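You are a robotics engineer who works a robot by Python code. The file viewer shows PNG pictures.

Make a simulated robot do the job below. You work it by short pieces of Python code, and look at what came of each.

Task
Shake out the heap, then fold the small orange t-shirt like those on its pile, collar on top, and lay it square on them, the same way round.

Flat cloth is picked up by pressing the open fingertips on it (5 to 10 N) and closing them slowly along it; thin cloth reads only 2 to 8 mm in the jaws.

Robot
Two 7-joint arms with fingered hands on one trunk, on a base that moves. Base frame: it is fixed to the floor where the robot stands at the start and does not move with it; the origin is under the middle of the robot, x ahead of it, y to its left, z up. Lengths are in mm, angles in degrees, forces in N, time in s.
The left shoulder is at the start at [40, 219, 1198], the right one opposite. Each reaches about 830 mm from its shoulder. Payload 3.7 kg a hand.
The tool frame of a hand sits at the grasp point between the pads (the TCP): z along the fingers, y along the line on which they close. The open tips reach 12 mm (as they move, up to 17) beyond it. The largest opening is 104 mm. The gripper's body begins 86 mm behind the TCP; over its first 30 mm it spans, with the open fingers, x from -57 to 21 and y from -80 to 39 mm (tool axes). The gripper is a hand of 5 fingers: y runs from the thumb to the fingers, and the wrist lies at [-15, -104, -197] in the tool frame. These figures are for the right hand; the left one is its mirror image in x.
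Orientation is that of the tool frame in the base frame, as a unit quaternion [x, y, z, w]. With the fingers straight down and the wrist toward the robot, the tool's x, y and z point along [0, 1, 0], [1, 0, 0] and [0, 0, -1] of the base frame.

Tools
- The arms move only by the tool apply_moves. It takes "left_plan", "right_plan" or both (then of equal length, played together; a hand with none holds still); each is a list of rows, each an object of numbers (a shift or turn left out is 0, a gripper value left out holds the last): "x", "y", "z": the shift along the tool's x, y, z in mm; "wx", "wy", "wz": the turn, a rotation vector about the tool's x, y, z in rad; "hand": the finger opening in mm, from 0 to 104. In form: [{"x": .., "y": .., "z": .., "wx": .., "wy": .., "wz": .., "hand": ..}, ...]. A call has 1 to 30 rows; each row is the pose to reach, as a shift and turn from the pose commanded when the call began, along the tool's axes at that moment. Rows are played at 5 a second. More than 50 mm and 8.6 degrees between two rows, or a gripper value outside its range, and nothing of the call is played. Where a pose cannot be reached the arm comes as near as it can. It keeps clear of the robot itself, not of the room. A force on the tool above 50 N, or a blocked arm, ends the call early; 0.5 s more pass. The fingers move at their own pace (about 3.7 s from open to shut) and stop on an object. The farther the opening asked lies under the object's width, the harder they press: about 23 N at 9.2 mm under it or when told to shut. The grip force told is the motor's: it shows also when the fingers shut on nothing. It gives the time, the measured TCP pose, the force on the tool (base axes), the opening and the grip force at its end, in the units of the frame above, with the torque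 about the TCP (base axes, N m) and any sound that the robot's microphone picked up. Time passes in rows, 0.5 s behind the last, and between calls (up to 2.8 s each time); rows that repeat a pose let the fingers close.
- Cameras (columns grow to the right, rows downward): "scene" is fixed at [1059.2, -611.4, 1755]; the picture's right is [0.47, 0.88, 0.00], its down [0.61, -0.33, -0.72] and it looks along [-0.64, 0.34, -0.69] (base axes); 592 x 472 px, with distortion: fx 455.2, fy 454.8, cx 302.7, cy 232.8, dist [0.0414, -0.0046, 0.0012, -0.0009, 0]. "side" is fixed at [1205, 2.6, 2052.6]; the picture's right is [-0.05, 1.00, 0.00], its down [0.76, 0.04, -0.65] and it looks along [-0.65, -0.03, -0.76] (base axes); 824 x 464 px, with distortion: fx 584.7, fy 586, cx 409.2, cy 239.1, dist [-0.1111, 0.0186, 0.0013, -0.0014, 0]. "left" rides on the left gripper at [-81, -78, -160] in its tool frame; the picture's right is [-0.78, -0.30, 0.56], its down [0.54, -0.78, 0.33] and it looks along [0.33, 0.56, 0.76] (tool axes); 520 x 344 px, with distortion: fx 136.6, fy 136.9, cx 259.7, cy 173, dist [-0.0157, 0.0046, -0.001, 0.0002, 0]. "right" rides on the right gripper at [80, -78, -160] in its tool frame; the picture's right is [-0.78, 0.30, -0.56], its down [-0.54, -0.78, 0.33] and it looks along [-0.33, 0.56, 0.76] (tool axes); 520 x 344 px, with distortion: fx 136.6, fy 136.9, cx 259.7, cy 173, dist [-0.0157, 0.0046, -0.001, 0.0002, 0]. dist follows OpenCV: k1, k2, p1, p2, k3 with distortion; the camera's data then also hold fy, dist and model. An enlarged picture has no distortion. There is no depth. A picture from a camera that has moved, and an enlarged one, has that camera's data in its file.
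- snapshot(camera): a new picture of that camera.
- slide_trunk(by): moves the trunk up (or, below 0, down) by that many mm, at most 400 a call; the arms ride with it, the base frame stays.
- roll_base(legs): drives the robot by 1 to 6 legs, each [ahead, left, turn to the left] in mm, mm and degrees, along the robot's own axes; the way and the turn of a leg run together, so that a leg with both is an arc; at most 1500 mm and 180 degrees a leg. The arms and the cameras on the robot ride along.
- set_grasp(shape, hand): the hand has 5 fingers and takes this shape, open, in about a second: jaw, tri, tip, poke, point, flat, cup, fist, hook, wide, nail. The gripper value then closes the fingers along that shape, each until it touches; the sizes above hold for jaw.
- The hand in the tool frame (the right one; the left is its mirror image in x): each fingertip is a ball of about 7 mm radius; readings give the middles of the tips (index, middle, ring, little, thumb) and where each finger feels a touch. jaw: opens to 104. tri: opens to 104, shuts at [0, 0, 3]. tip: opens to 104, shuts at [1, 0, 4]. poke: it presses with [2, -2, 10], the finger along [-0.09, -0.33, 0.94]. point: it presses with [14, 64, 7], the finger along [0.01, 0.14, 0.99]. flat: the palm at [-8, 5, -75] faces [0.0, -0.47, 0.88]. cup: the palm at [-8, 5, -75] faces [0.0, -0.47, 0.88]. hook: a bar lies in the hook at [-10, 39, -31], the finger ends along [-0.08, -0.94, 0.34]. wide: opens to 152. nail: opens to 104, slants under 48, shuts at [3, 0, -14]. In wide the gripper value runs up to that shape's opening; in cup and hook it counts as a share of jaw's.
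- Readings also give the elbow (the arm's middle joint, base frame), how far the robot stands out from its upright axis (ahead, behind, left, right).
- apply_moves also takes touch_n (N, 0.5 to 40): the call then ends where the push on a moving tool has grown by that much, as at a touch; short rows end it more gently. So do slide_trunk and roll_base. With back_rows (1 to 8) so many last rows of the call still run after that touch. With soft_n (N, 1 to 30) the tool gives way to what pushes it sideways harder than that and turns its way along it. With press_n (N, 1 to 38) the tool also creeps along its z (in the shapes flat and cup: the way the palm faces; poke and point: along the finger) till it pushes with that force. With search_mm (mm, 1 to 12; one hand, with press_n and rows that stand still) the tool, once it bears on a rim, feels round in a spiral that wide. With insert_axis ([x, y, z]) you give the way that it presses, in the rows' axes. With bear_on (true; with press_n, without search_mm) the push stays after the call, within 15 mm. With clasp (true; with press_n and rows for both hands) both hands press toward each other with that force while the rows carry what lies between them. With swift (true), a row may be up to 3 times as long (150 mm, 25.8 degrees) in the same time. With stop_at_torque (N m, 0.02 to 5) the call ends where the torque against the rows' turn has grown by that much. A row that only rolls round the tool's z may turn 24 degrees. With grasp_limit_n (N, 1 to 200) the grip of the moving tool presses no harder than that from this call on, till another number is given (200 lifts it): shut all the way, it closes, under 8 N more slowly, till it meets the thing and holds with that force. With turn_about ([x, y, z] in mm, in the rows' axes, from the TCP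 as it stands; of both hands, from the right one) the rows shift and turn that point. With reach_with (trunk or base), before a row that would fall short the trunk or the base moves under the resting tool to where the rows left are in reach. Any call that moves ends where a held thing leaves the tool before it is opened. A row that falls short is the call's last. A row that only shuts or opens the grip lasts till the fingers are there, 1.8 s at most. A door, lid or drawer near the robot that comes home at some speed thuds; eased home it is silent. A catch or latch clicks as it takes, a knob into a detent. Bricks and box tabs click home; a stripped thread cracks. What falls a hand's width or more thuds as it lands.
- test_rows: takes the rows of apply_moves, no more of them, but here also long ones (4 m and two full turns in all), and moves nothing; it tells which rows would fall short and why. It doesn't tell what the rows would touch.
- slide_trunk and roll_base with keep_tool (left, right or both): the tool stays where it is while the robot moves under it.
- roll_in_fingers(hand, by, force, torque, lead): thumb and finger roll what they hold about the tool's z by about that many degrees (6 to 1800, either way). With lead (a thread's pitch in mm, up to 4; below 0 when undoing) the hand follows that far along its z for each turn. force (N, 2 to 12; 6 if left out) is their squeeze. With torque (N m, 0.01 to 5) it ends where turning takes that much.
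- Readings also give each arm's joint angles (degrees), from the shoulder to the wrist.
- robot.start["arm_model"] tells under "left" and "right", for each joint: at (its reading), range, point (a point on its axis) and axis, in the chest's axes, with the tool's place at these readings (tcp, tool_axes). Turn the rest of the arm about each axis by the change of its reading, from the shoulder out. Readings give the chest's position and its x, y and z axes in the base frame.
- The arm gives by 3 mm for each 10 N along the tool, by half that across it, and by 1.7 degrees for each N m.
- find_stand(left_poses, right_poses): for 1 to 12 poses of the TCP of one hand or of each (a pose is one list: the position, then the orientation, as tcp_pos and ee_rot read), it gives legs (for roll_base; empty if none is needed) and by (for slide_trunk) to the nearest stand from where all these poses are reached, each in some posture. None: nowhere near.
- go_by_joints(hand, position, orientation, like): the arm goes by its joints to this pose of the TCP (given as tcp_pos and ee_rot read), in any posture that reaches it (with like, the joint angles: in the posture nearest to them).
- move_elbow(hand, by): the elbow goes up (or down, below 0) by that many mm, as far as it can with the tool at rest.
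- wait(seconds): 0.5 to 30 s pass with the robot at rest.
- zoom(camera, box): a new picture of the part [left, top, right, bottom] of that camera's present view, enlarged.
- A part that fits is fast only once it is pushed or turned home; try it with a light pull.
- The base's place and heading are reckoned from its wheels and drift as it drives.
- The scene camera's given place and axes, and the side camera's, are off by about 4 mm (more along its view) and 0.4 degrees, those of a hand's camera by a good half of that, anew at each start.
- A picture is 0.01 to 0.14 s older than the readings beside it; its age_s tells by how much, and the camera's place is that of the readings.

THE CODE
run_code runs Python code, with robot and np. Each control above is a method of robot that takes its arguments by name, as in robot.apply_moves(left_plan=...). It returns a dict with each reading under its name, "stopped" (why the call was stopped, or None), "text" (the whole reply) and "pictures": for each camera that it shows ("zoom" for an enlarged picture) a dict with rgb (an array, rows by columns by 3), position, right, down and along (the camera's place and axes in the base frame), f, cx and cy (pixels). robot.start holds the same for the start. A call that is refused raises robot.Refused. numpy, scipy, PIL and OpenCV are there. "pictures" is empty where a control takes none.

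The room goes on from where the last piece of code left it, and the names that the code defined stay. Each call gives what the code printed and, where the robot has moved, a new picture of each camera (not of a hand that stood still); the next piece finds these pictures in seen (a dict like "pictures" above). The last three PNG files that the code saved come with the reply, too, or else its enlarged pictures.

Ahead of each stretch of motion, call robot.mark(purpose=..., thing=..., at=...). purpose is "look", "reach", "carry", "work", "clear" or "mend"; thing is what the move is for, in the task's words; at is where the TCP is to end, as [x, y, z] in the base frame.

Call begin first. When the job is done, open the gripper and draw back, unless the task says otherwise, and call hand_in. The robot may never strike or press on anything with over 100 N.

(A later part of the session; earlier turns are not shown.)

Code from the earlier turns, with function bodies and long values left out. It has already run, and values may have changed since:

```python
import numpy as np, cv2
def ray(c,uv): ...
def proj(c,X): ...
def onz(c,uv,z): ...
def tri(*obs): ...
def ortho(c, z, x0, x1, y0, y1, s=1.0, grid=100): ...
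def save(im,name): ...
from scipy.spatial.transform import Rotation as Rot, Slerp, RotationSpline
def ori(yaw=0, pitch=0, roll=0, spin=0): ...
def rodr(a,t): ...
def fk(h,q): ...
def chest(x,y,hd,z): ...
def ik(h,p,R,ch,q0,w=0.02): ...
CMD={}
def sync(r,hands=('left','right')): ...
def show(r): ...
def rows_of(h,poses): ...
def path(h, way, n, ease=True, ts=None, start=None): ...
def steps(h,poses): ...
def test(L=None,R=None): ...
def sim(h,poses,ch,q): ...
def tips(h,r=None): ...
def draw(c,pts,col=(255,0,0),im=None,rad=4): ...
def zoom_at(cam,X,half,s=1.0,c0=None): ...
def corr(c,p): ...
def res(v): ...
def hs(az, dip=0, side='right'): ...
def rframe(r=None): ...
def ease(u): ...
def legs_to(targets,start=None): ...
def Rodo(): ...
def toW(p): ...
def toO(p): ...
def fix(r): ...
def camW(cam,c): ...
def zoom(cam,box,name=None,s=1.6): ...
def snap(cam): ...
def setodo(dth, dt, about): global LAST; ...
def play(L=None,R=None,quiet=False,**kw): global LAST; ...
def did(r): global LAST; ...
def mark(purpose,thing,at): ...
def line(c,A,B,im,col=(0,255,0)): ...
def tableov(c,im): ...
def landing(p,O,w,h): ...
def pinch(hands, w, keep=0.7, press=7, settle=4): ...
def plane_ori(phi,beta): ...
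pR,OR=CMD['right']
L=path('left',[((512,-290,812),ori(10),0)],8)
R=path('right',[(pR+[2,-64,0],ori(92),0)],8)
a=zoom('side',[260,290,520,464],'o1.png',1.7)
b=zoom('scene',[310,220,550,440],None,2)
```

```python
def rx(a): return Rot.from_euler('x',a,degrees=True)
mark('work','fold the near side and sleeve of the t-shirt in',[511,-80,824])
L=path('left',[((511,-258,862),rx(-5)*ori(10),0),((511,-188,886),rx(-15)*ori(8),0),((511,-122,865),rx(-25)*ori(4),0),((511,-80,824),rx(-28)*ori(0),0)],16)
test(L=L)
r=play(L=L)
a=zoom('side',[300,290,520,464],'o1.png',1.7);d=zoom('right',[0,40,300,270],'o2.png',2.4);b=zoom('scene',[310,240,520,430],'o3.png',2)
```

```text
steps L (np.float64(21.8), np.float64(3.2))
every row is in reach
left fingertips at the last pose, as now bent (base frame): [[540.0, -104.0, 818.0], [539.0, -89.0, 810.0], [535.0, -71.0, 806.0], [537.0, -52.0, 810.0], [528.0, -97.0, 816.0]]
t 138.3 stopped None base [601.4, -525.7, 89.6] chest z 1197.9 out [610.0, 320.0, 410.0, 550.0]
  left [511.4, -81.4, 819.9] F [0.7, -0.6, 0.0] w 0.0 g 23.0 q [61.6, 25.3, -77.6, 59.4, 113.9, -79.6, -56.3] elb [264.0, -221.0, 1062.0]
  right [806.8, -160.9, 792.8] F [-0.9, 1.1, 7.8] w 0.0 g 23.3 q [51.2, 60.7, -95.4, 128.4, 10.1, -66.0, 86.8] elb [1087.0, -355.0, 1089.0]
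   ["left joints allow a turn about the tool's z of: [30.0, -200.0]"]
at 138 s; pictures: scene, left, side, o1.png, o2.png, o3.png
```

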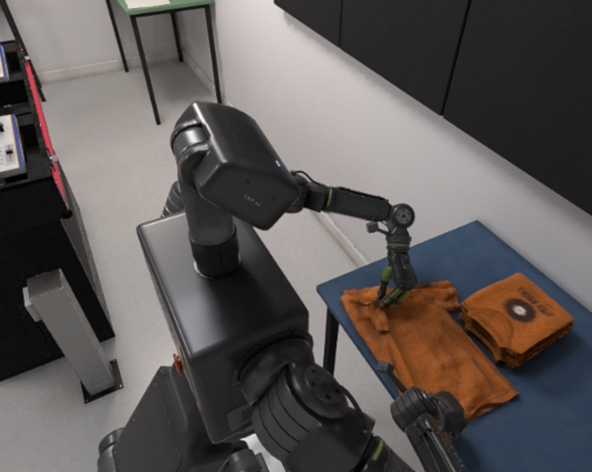

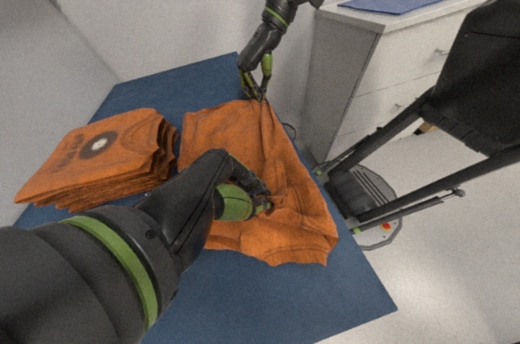

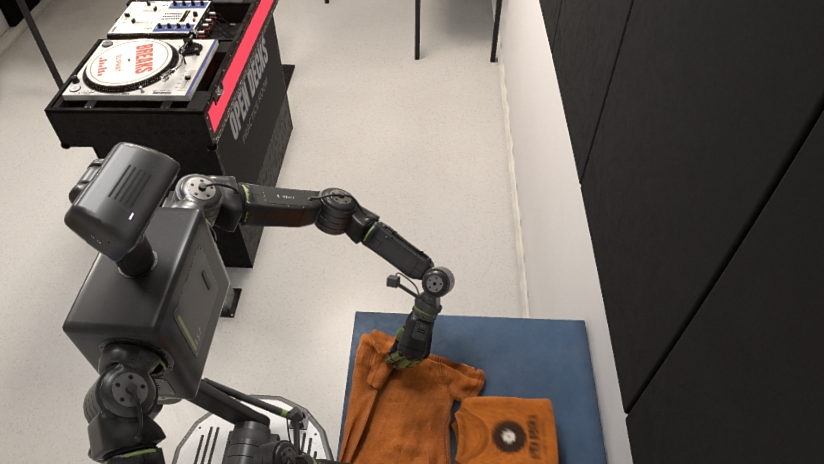

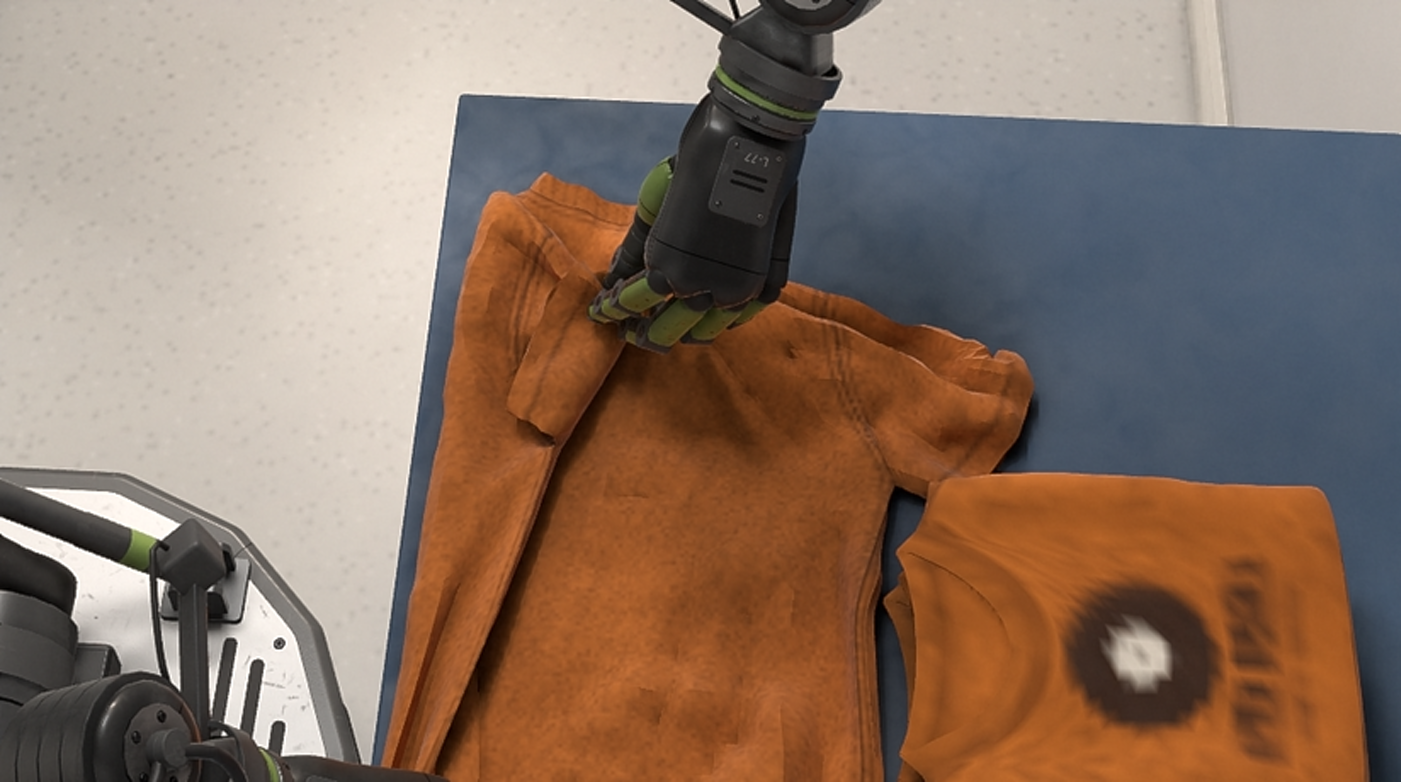

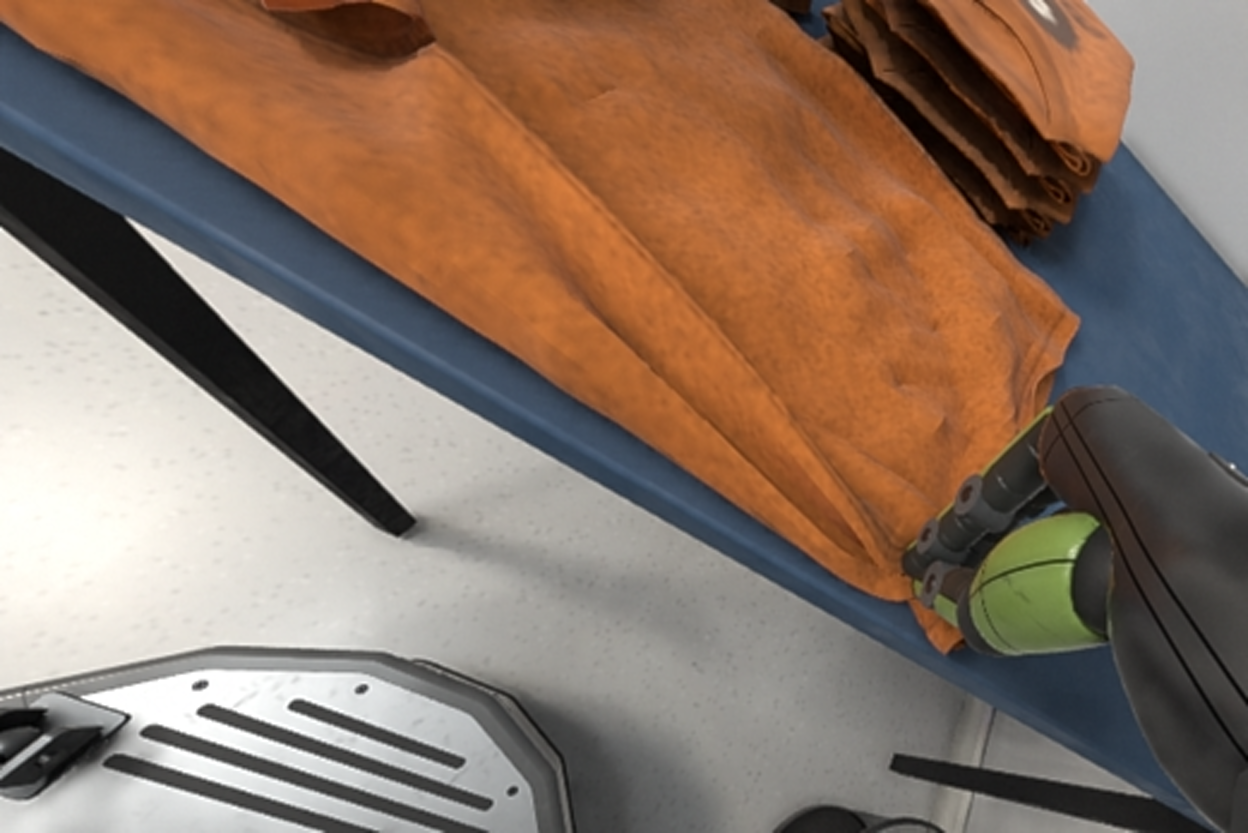

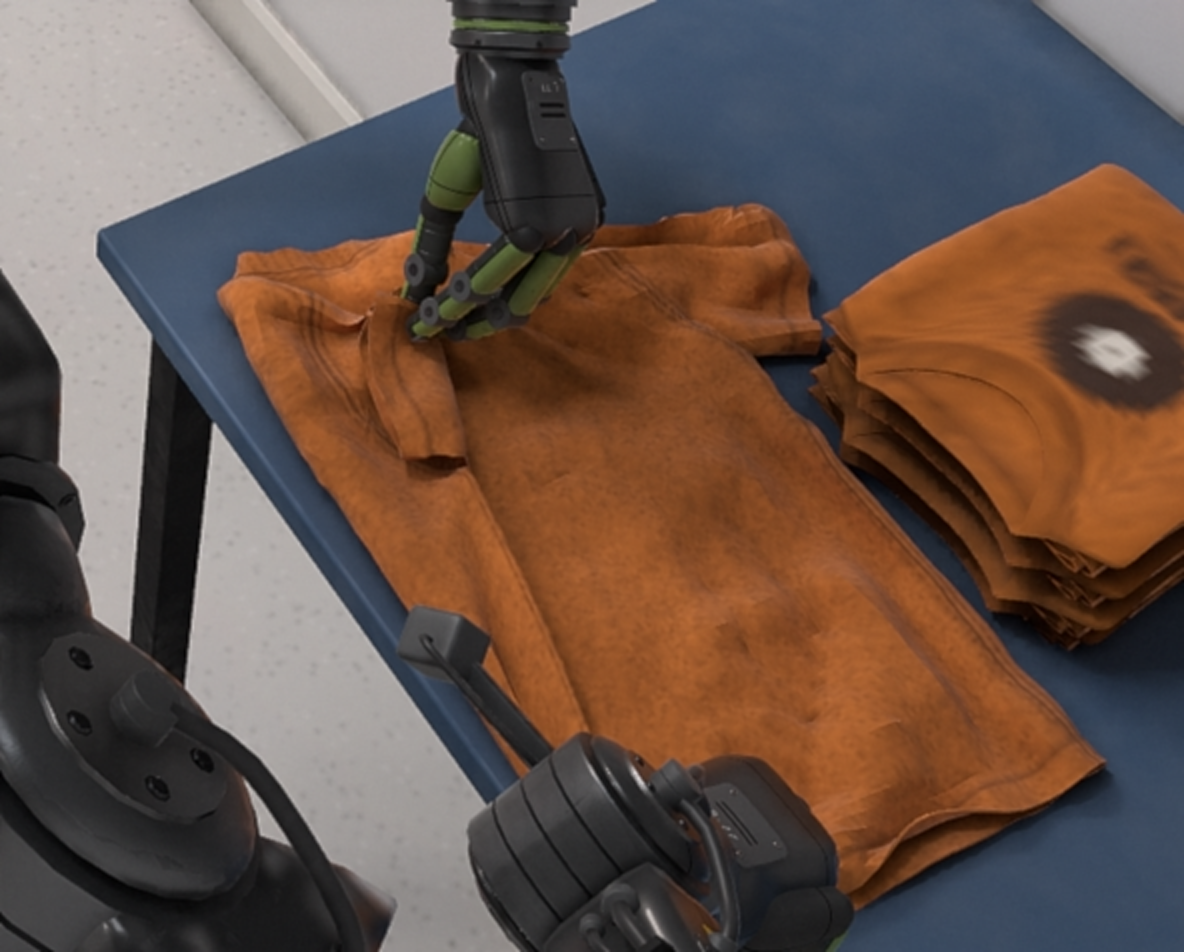

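```python
save(np.hstack([ortho(cc,788,380,880,-220,160,1.9,25) for cc in (a,b)]),'o1.png')
c=zoom('left',[200,150,370,290],'o2.png',2.2)
```

```text
at 138 s; pictures: o1.png, o2.png
```

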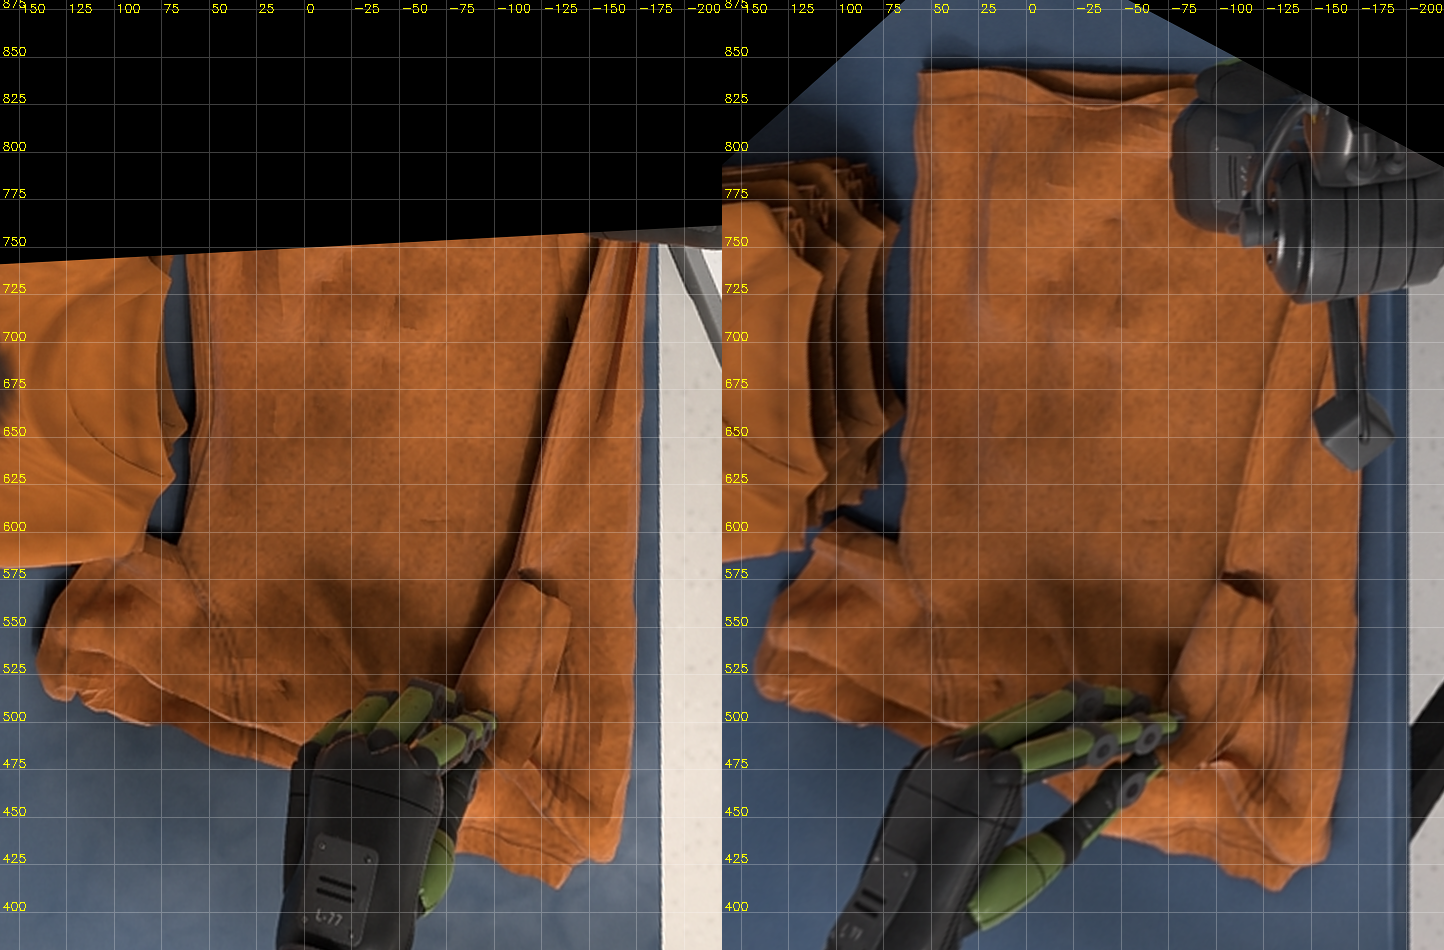

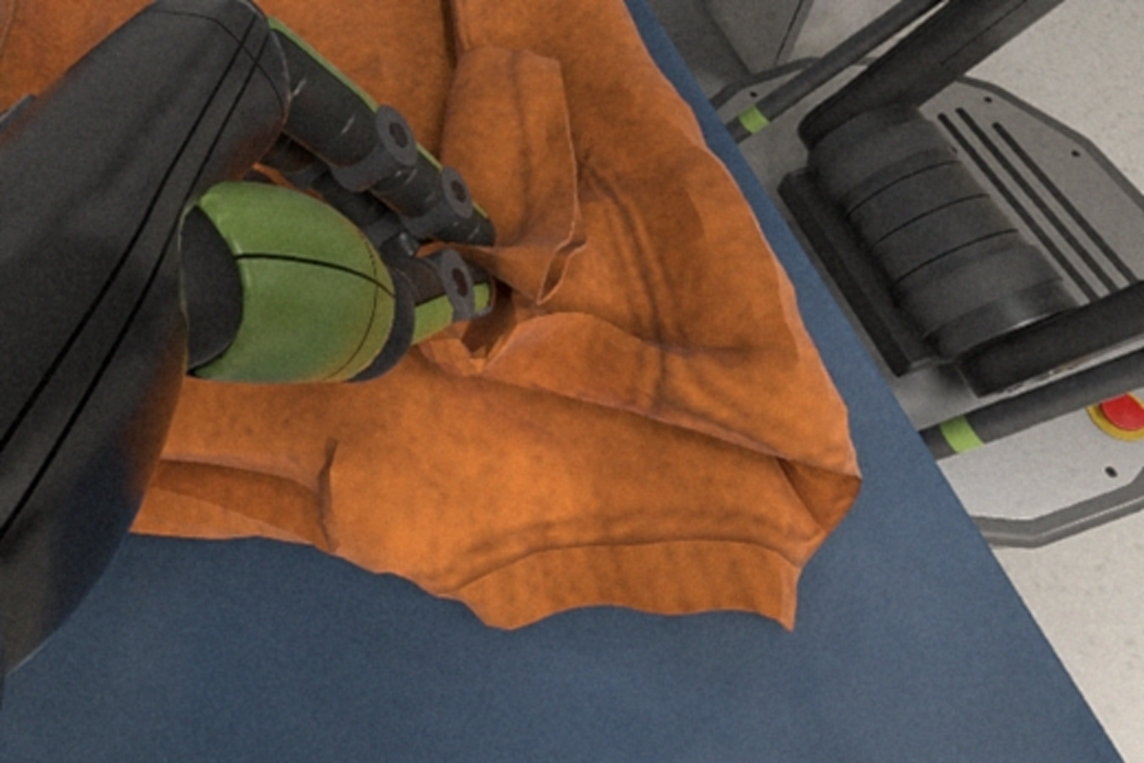

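```python
mark('work','fold the near side and sleeve of the t-shirt in',[514,-98,812])
L=path('left',[((513,-92,824),rx(-20)*ori(3),0),((515,-100,812),rx(-10)*ori(6),0)],5)
r=play(L=L,quiet=True);print(r['stopped'],r['left_tcp_pos'],r['left_force'])
mark('reach','small orange t-shirt (far sleeve and far hem corner)',[822,38,795])
pL,OL=CMD['left'];pR,OR=CMD['right']
L=[(pL,OL,40)]+path('left',[((513,-97,850),rx(-5)*ori(10),44),((500,0,900),ori(15),44),((490,105,890),ori(15),44)],14)
R=[(pR+[0,0,6],OR,0)]+path('right',[((808,-158,840),ori(92),46),((825,-60,890),ori(91),46),((830,30,885),ori(90),46)],14,start=(pR+[0,0,6],OR))
test(L=L,R=R)
r=play(L=L,R=R)
a=zoom('side',[320,290,540,464],'o1.png',1.7);d=zoom('right',[30,40,330,300],'o2.png',2.4);c=zoom('left',[180,100,440,330],'o3.png',2.4)
```

```text
None [514.7, -101.4, 807.9] [-0.2, -0.1, 0.1]
steps L (np.float64(27.4), np.float64(2.5))
steps R (np.float64(26.6), np.float64(0.2))
every row is in reach
left fingertips at the last pose, as now bent (base frame): [[525.0, 85.0, 880.0], [519.0, 101.0, 880.0], [511.0, 117.0, 885.0], [510.0, 132.0, 897.0], [512.0, 89.0, 881.0]]
right fingertips at the last pose, as now bent (base frame): [[850.0, 10.0, 877.0], [866.0, 14.0, 877.0], [884.0, 8.0, 881.0], [898.0, 9.0, 893.0], [857.0, 6.0, 879.0]]
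t 143.3 stopped None base [601.4, -525.7, 89.6] chest z 1196.8 out [700.0, 320.0, 370.0, 520.0]
  left [491.9, 104.9, 884.6] F [-0.4, -0.5, 0.4] w 43.8 g 0.1 q [72.9, 18.3, -71.5, 40.8, 101.8, -66.4, -62.4] elb [301.0, -188.0, 1113.0]
  right [831.3, 29.6, 881.8] F [-0.1, 0.1, 0.0] w 45.1 g 0.1 q [71.2, 50.2, -85.9, 99.1, 44.9, -59.6, 59.5] elb [1051.0, -281.0, 1129.0]
   ["left joints allow a turn about the tool's z of: [10.0, -150.0]", "right joints allow a turn about the tool's z of: [140.0, -130.0]"]
at 143 s; pictures: scene, right, left, side, o1.png, o2.png, o3.png
```

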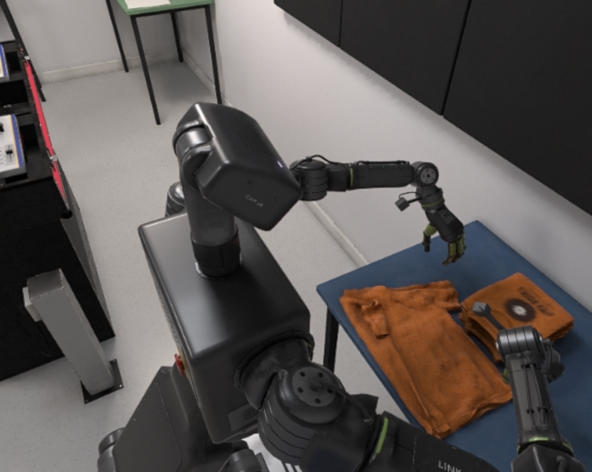

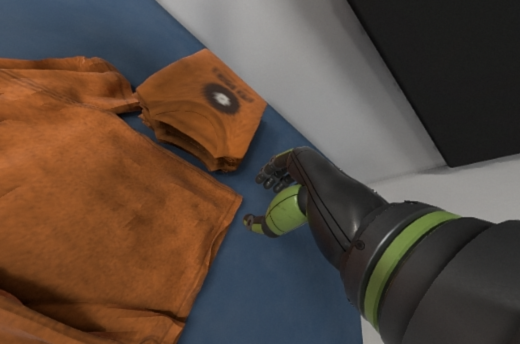

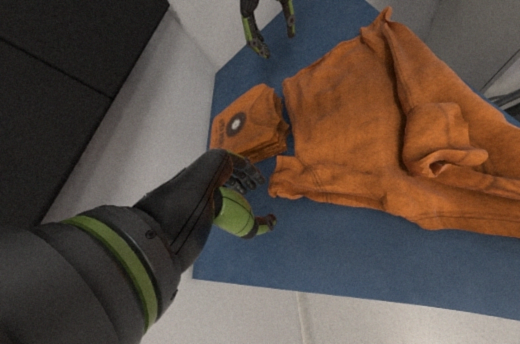

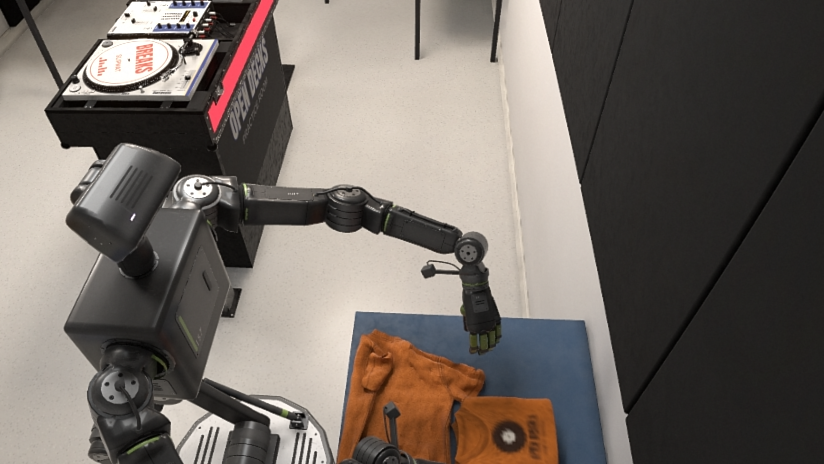

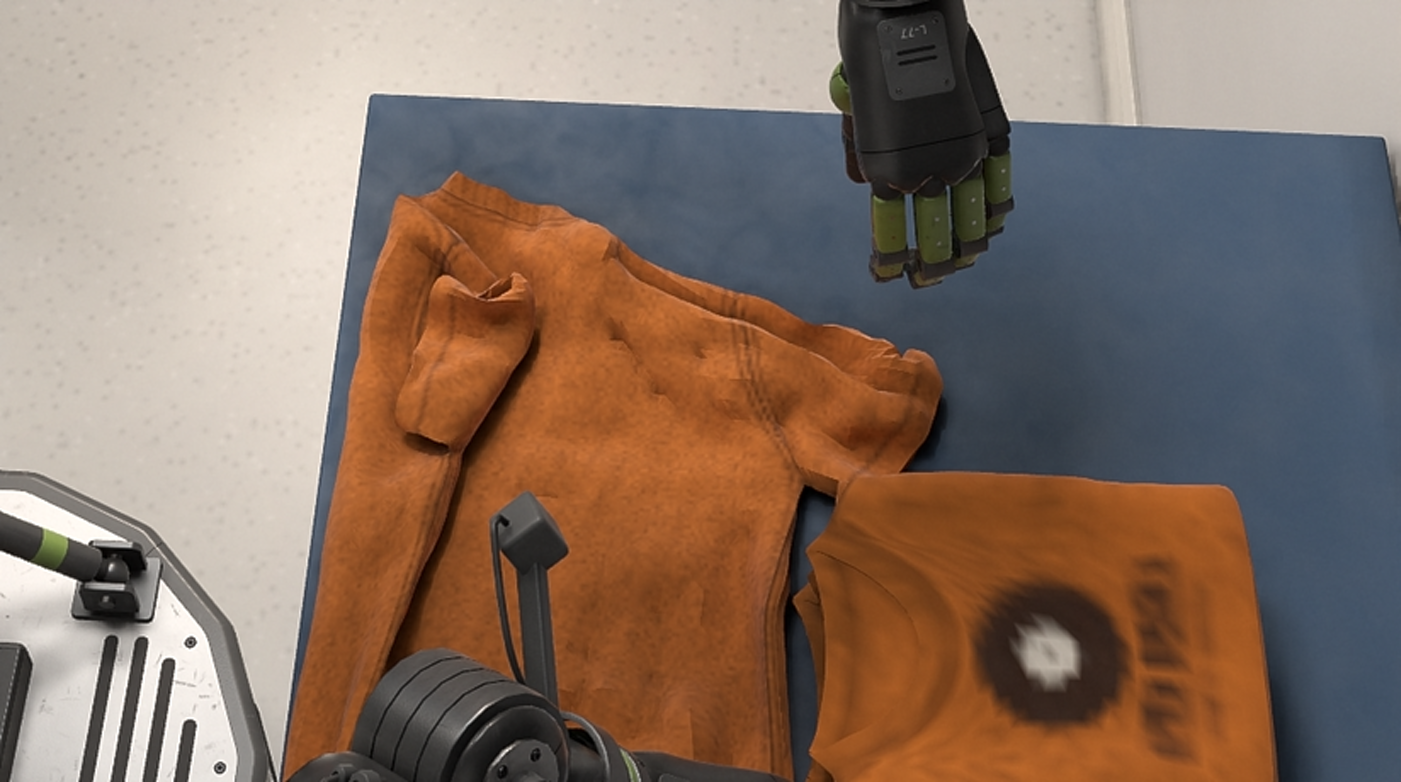

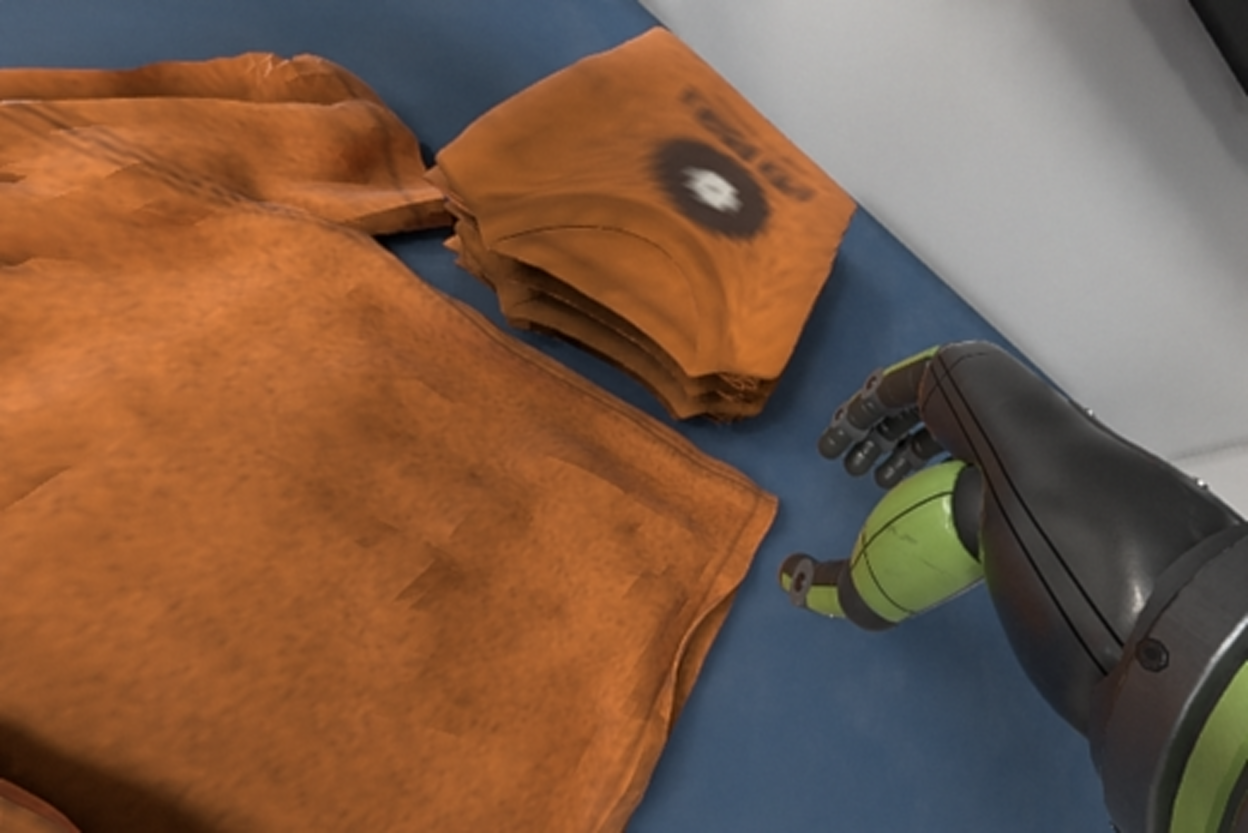

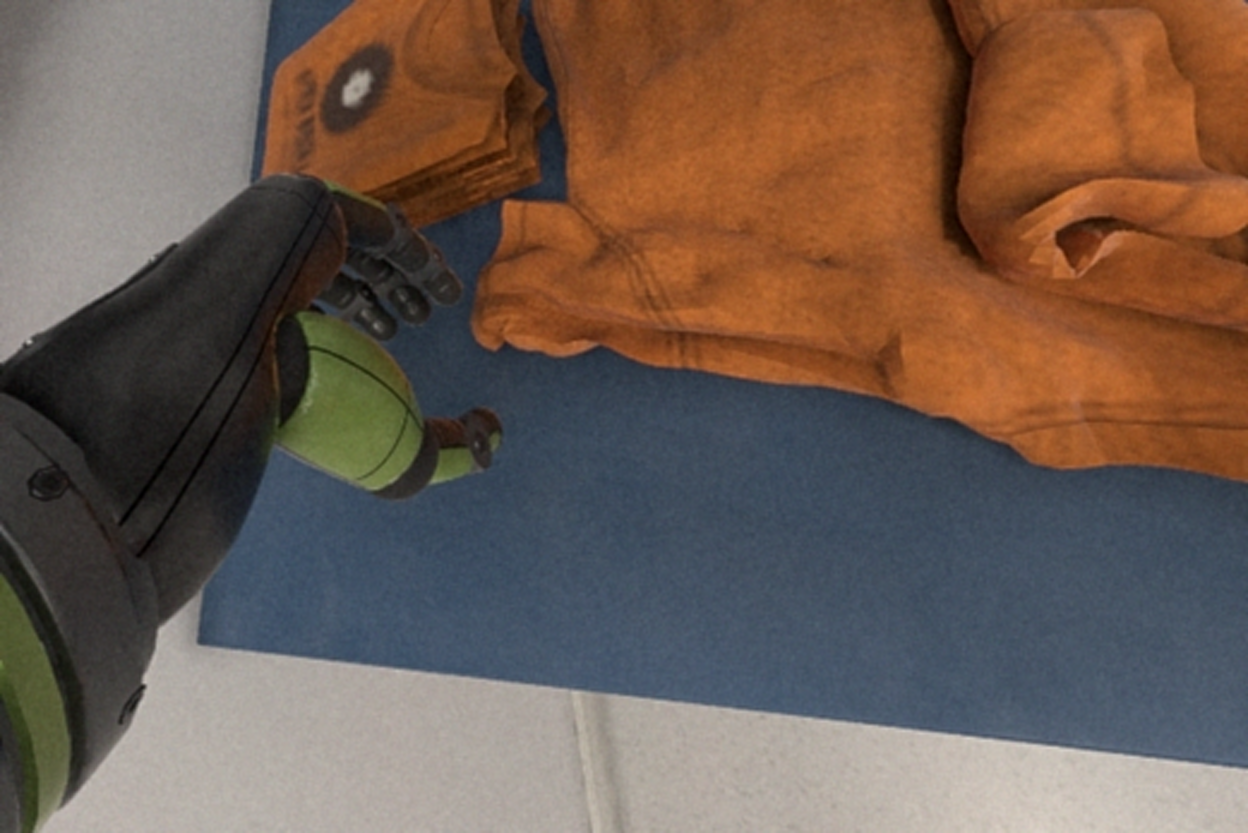

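```python
mark('reach','small orange t-shirt (pleat in the far shoulder)',[452,18,800])
r=did(robot.roll_base(legs=[[65,0,0]],keep_tool='both'))
OS=ori(-12,-10)
L=path('left',[((450,22,850),OS,44)],8)
R=path('right',[((826,38,850),ori(90),44)],8)
test(L=L,R=R)
r=play(L=L,R=R)
c=zoom('left',[200,130,400,280],'o2.png',2.2);d=zoom('right',[170,140,320,250],'o3.png',2);a=zoom('side',[320,290,540,464],None,1.7)
save(np.hstack([ortho(cc,785,400,620,-100,170,2.6,25) for cc in (a,c)]),'o1.png')
print(tips('left').round(1))
```

```text
t 145.4 stopped None base [602.5, -463.6, 89.6] chest z 1197.3 out [640.0, 320.0, 450.0, 540.0]
  left [492.1, 104.5, 884.8] F [-0.1, 0.0, 0.2] w 43.8 g 0.0 q [69.4, 32.4, -75.3, 70.3, 98.5, -60.0, -46.5] elb [229.0, -154.0, 1105.0]
  right [832.1, 29.1, 881.4] F [0.0, 0.0, -0.1] w 45.1 g 0.1 q [67.8, 57.7, -85.9, 114.4, 39.0, -63.8, 67.2] elb [1079.0, -250.0, 1129.0]
steps L (np.float64(15.6), np.float64(4.4))
steps R (np.float64(5.2), np.float64(0.1))
every row is in reach
left fingertips at the last pose, as now bent (base frame): [[501.0, -3.0, 841.0], [504.0, 13.0, 841.0], [509.0, 30.0, 844.0], [516.0, 43.0, 856.0], [445.0, 16.0, 852.0]]
right fingertips at the last pose, as now bent (base frame): [[845.0, 48.0, 845.0], [862.0, 48.0, 845.0], [878.0, 49.0, 849.0], [894.0, 49.0, 861.0], [850.0, -13.0, 846.0]]
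t 147.5 stopped None base [602.6, -463.5, 89.6] chest z 1197.3 out [570.0, 320.0, 480.0, 530.0]
  left [449.5, 22.7, 849.5] F [-0.3, -0.3, 0.0] w 43.8 g 0.1 q [66.6, 38.7, -78.4, 82.4, 96.9, -71.1, -64.3] elb [200.0, -177.0, 1099.0]
  right [825.4, 38.4, 848.8] F [0.1, -0.1, 0.0] w 44.2 g 0.0 q [64.4, 54.4, -86.6, 109.7, 35.1, -61.3, 68.9] elb [1068.0, -241.0, 1112.0]
   ["left joints allow a turn about the tool's z of: [120.0, -210.0]", "right joints allow a turn about the tool's z of: [130.0, -200.0]"]
[[475.5  11.1 840.3]
 [478.9  27.7 839.6]
 [482.8  44.3 844.6]
 [491.6  57.8 855.4]
 [419.9  29.4 851.3]]
at 147 s; pictures: scene, right, left, side, o2.png, o3.png, o1.png
```

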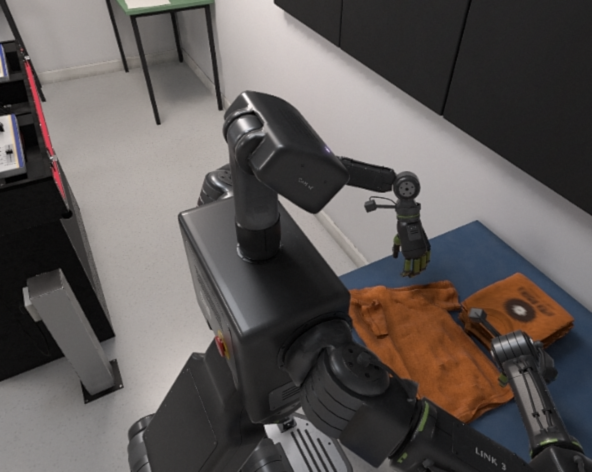

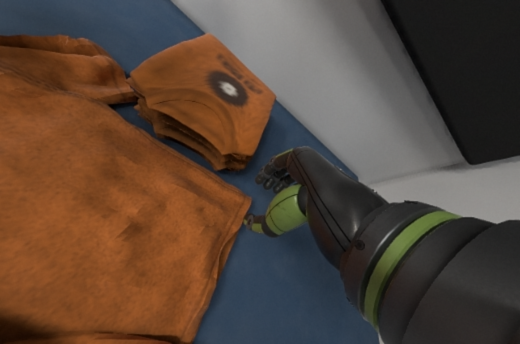

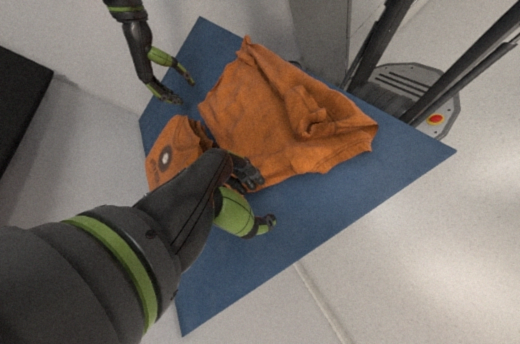

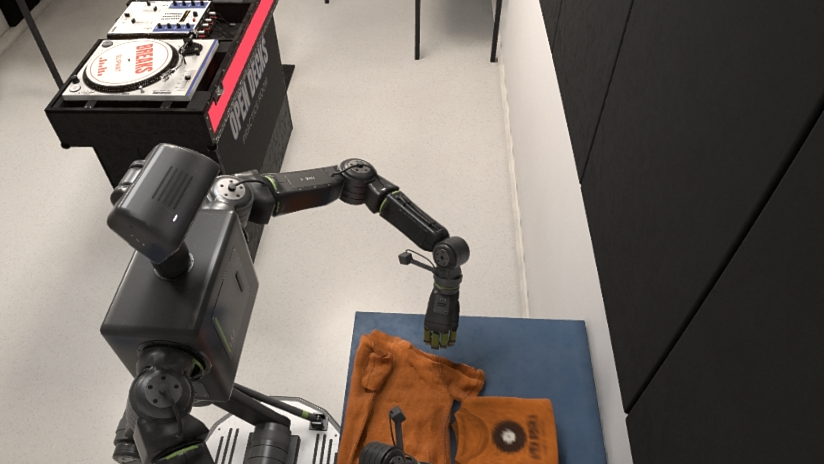

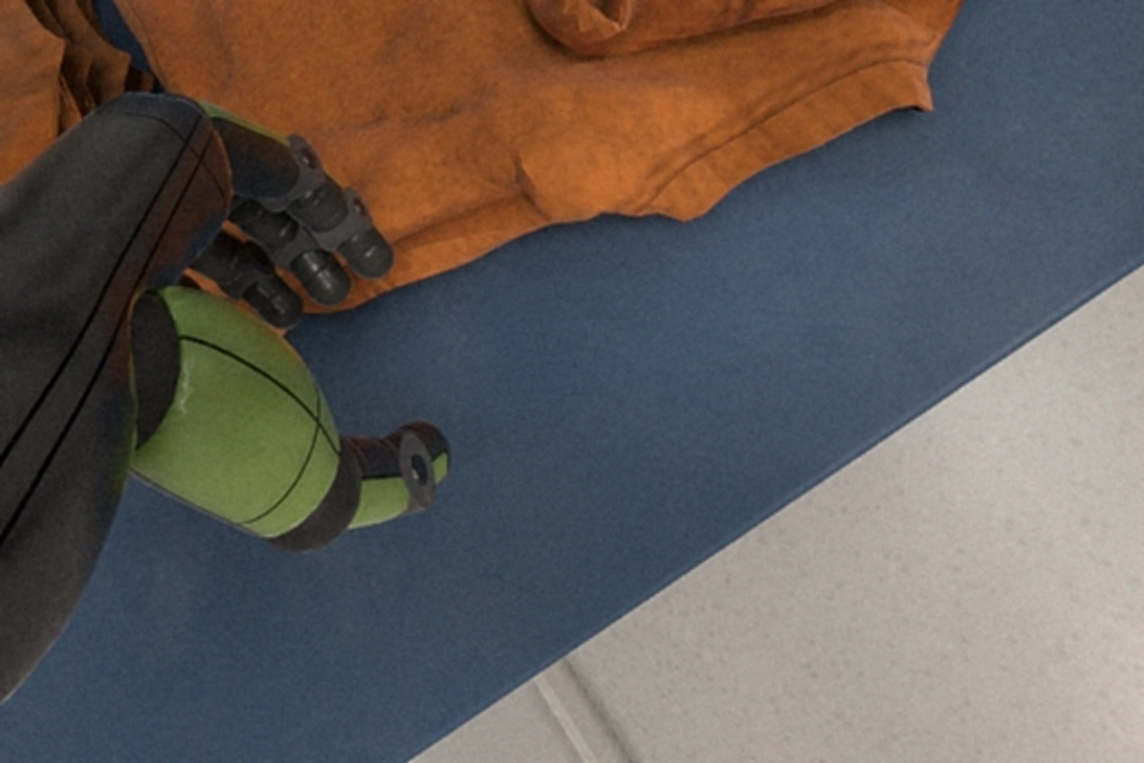

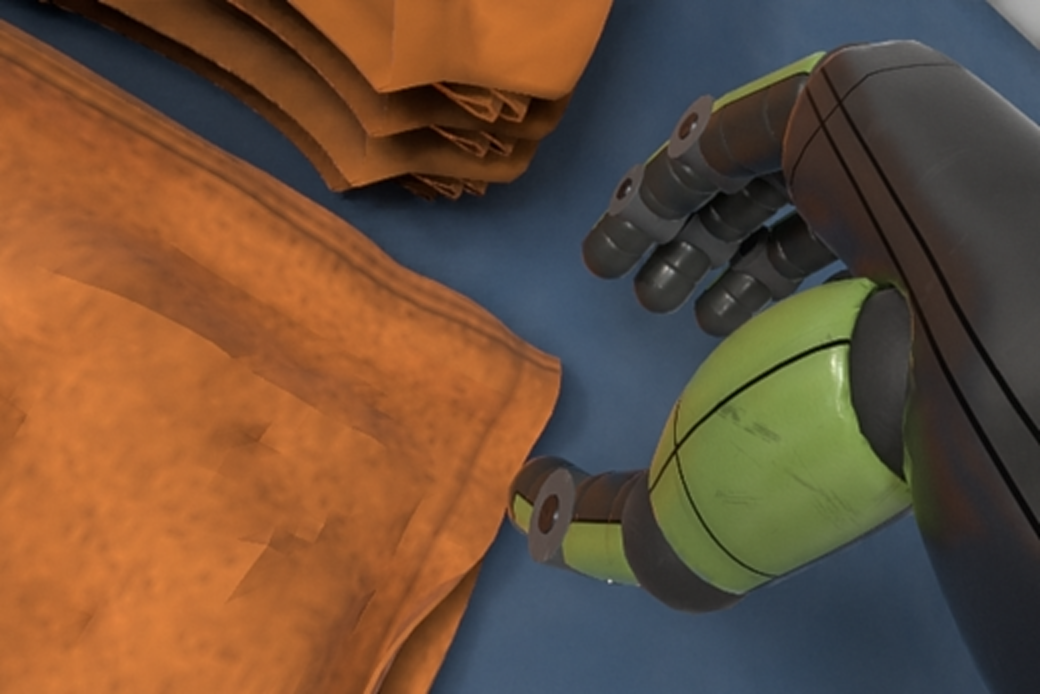

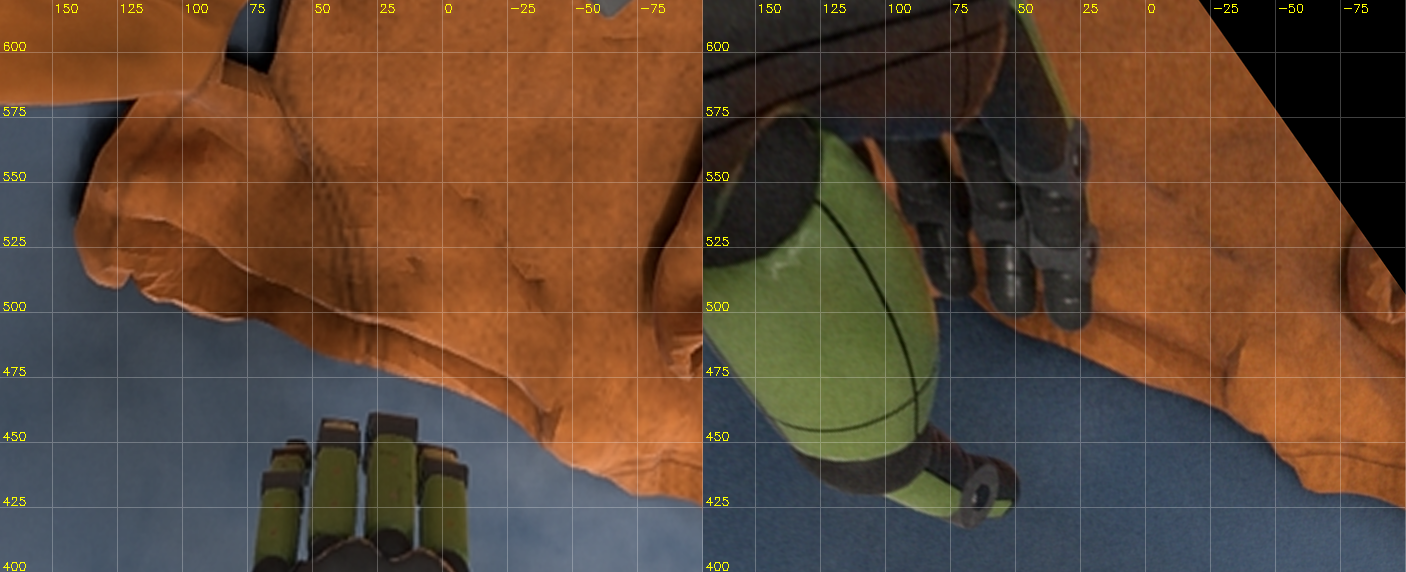

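```python
cl=snap('left'); cr=snap('right'); cs=snap('scene'); cd=snap('side')
from PIL import Image
a=zoom('side',[320,290,540,464],'side_now.png',4)
b=zoom('scene',[310,220,550,440],'scene_now.png',4)
c=zoom('left',[160,90,400,270],'left_now.png',4)
```

```text
at 147 s; pictures: none, as the robot has not moved
```

View /tmp

```text
4.0K	/tmp
```

```python
import os; print(os.getcwd(), os.listdir('.')[:60])
save(cv2.resize(a['rgb'],None,fx=1.2,fy=1.2),'a1.png')
save(cv2.resize(b['rgb'],None,fx=1.2,fy=1.2),'a2.png')
save(cv2.resize(c['rgb'],None,fx=1.6,fy=1.6),'a3.png')
print(a['rgb'].shape,b['rgb'].shape,c['rgb'].shape)
```

```text
/workdir/runs/start0 ['o3.png', 'now.json', '.link', 'side_now.png', '.new', '.mark', '.shown', 'o1.png', 'scene_now.png', 'printed.txt', 'o2.png', 'pics', 'left_now.png']
(1840, 3296, 3) (1904, 2368, 3) (1388, 2080, 3)
at 147 s; pictures: none, as the robot has not moved
```

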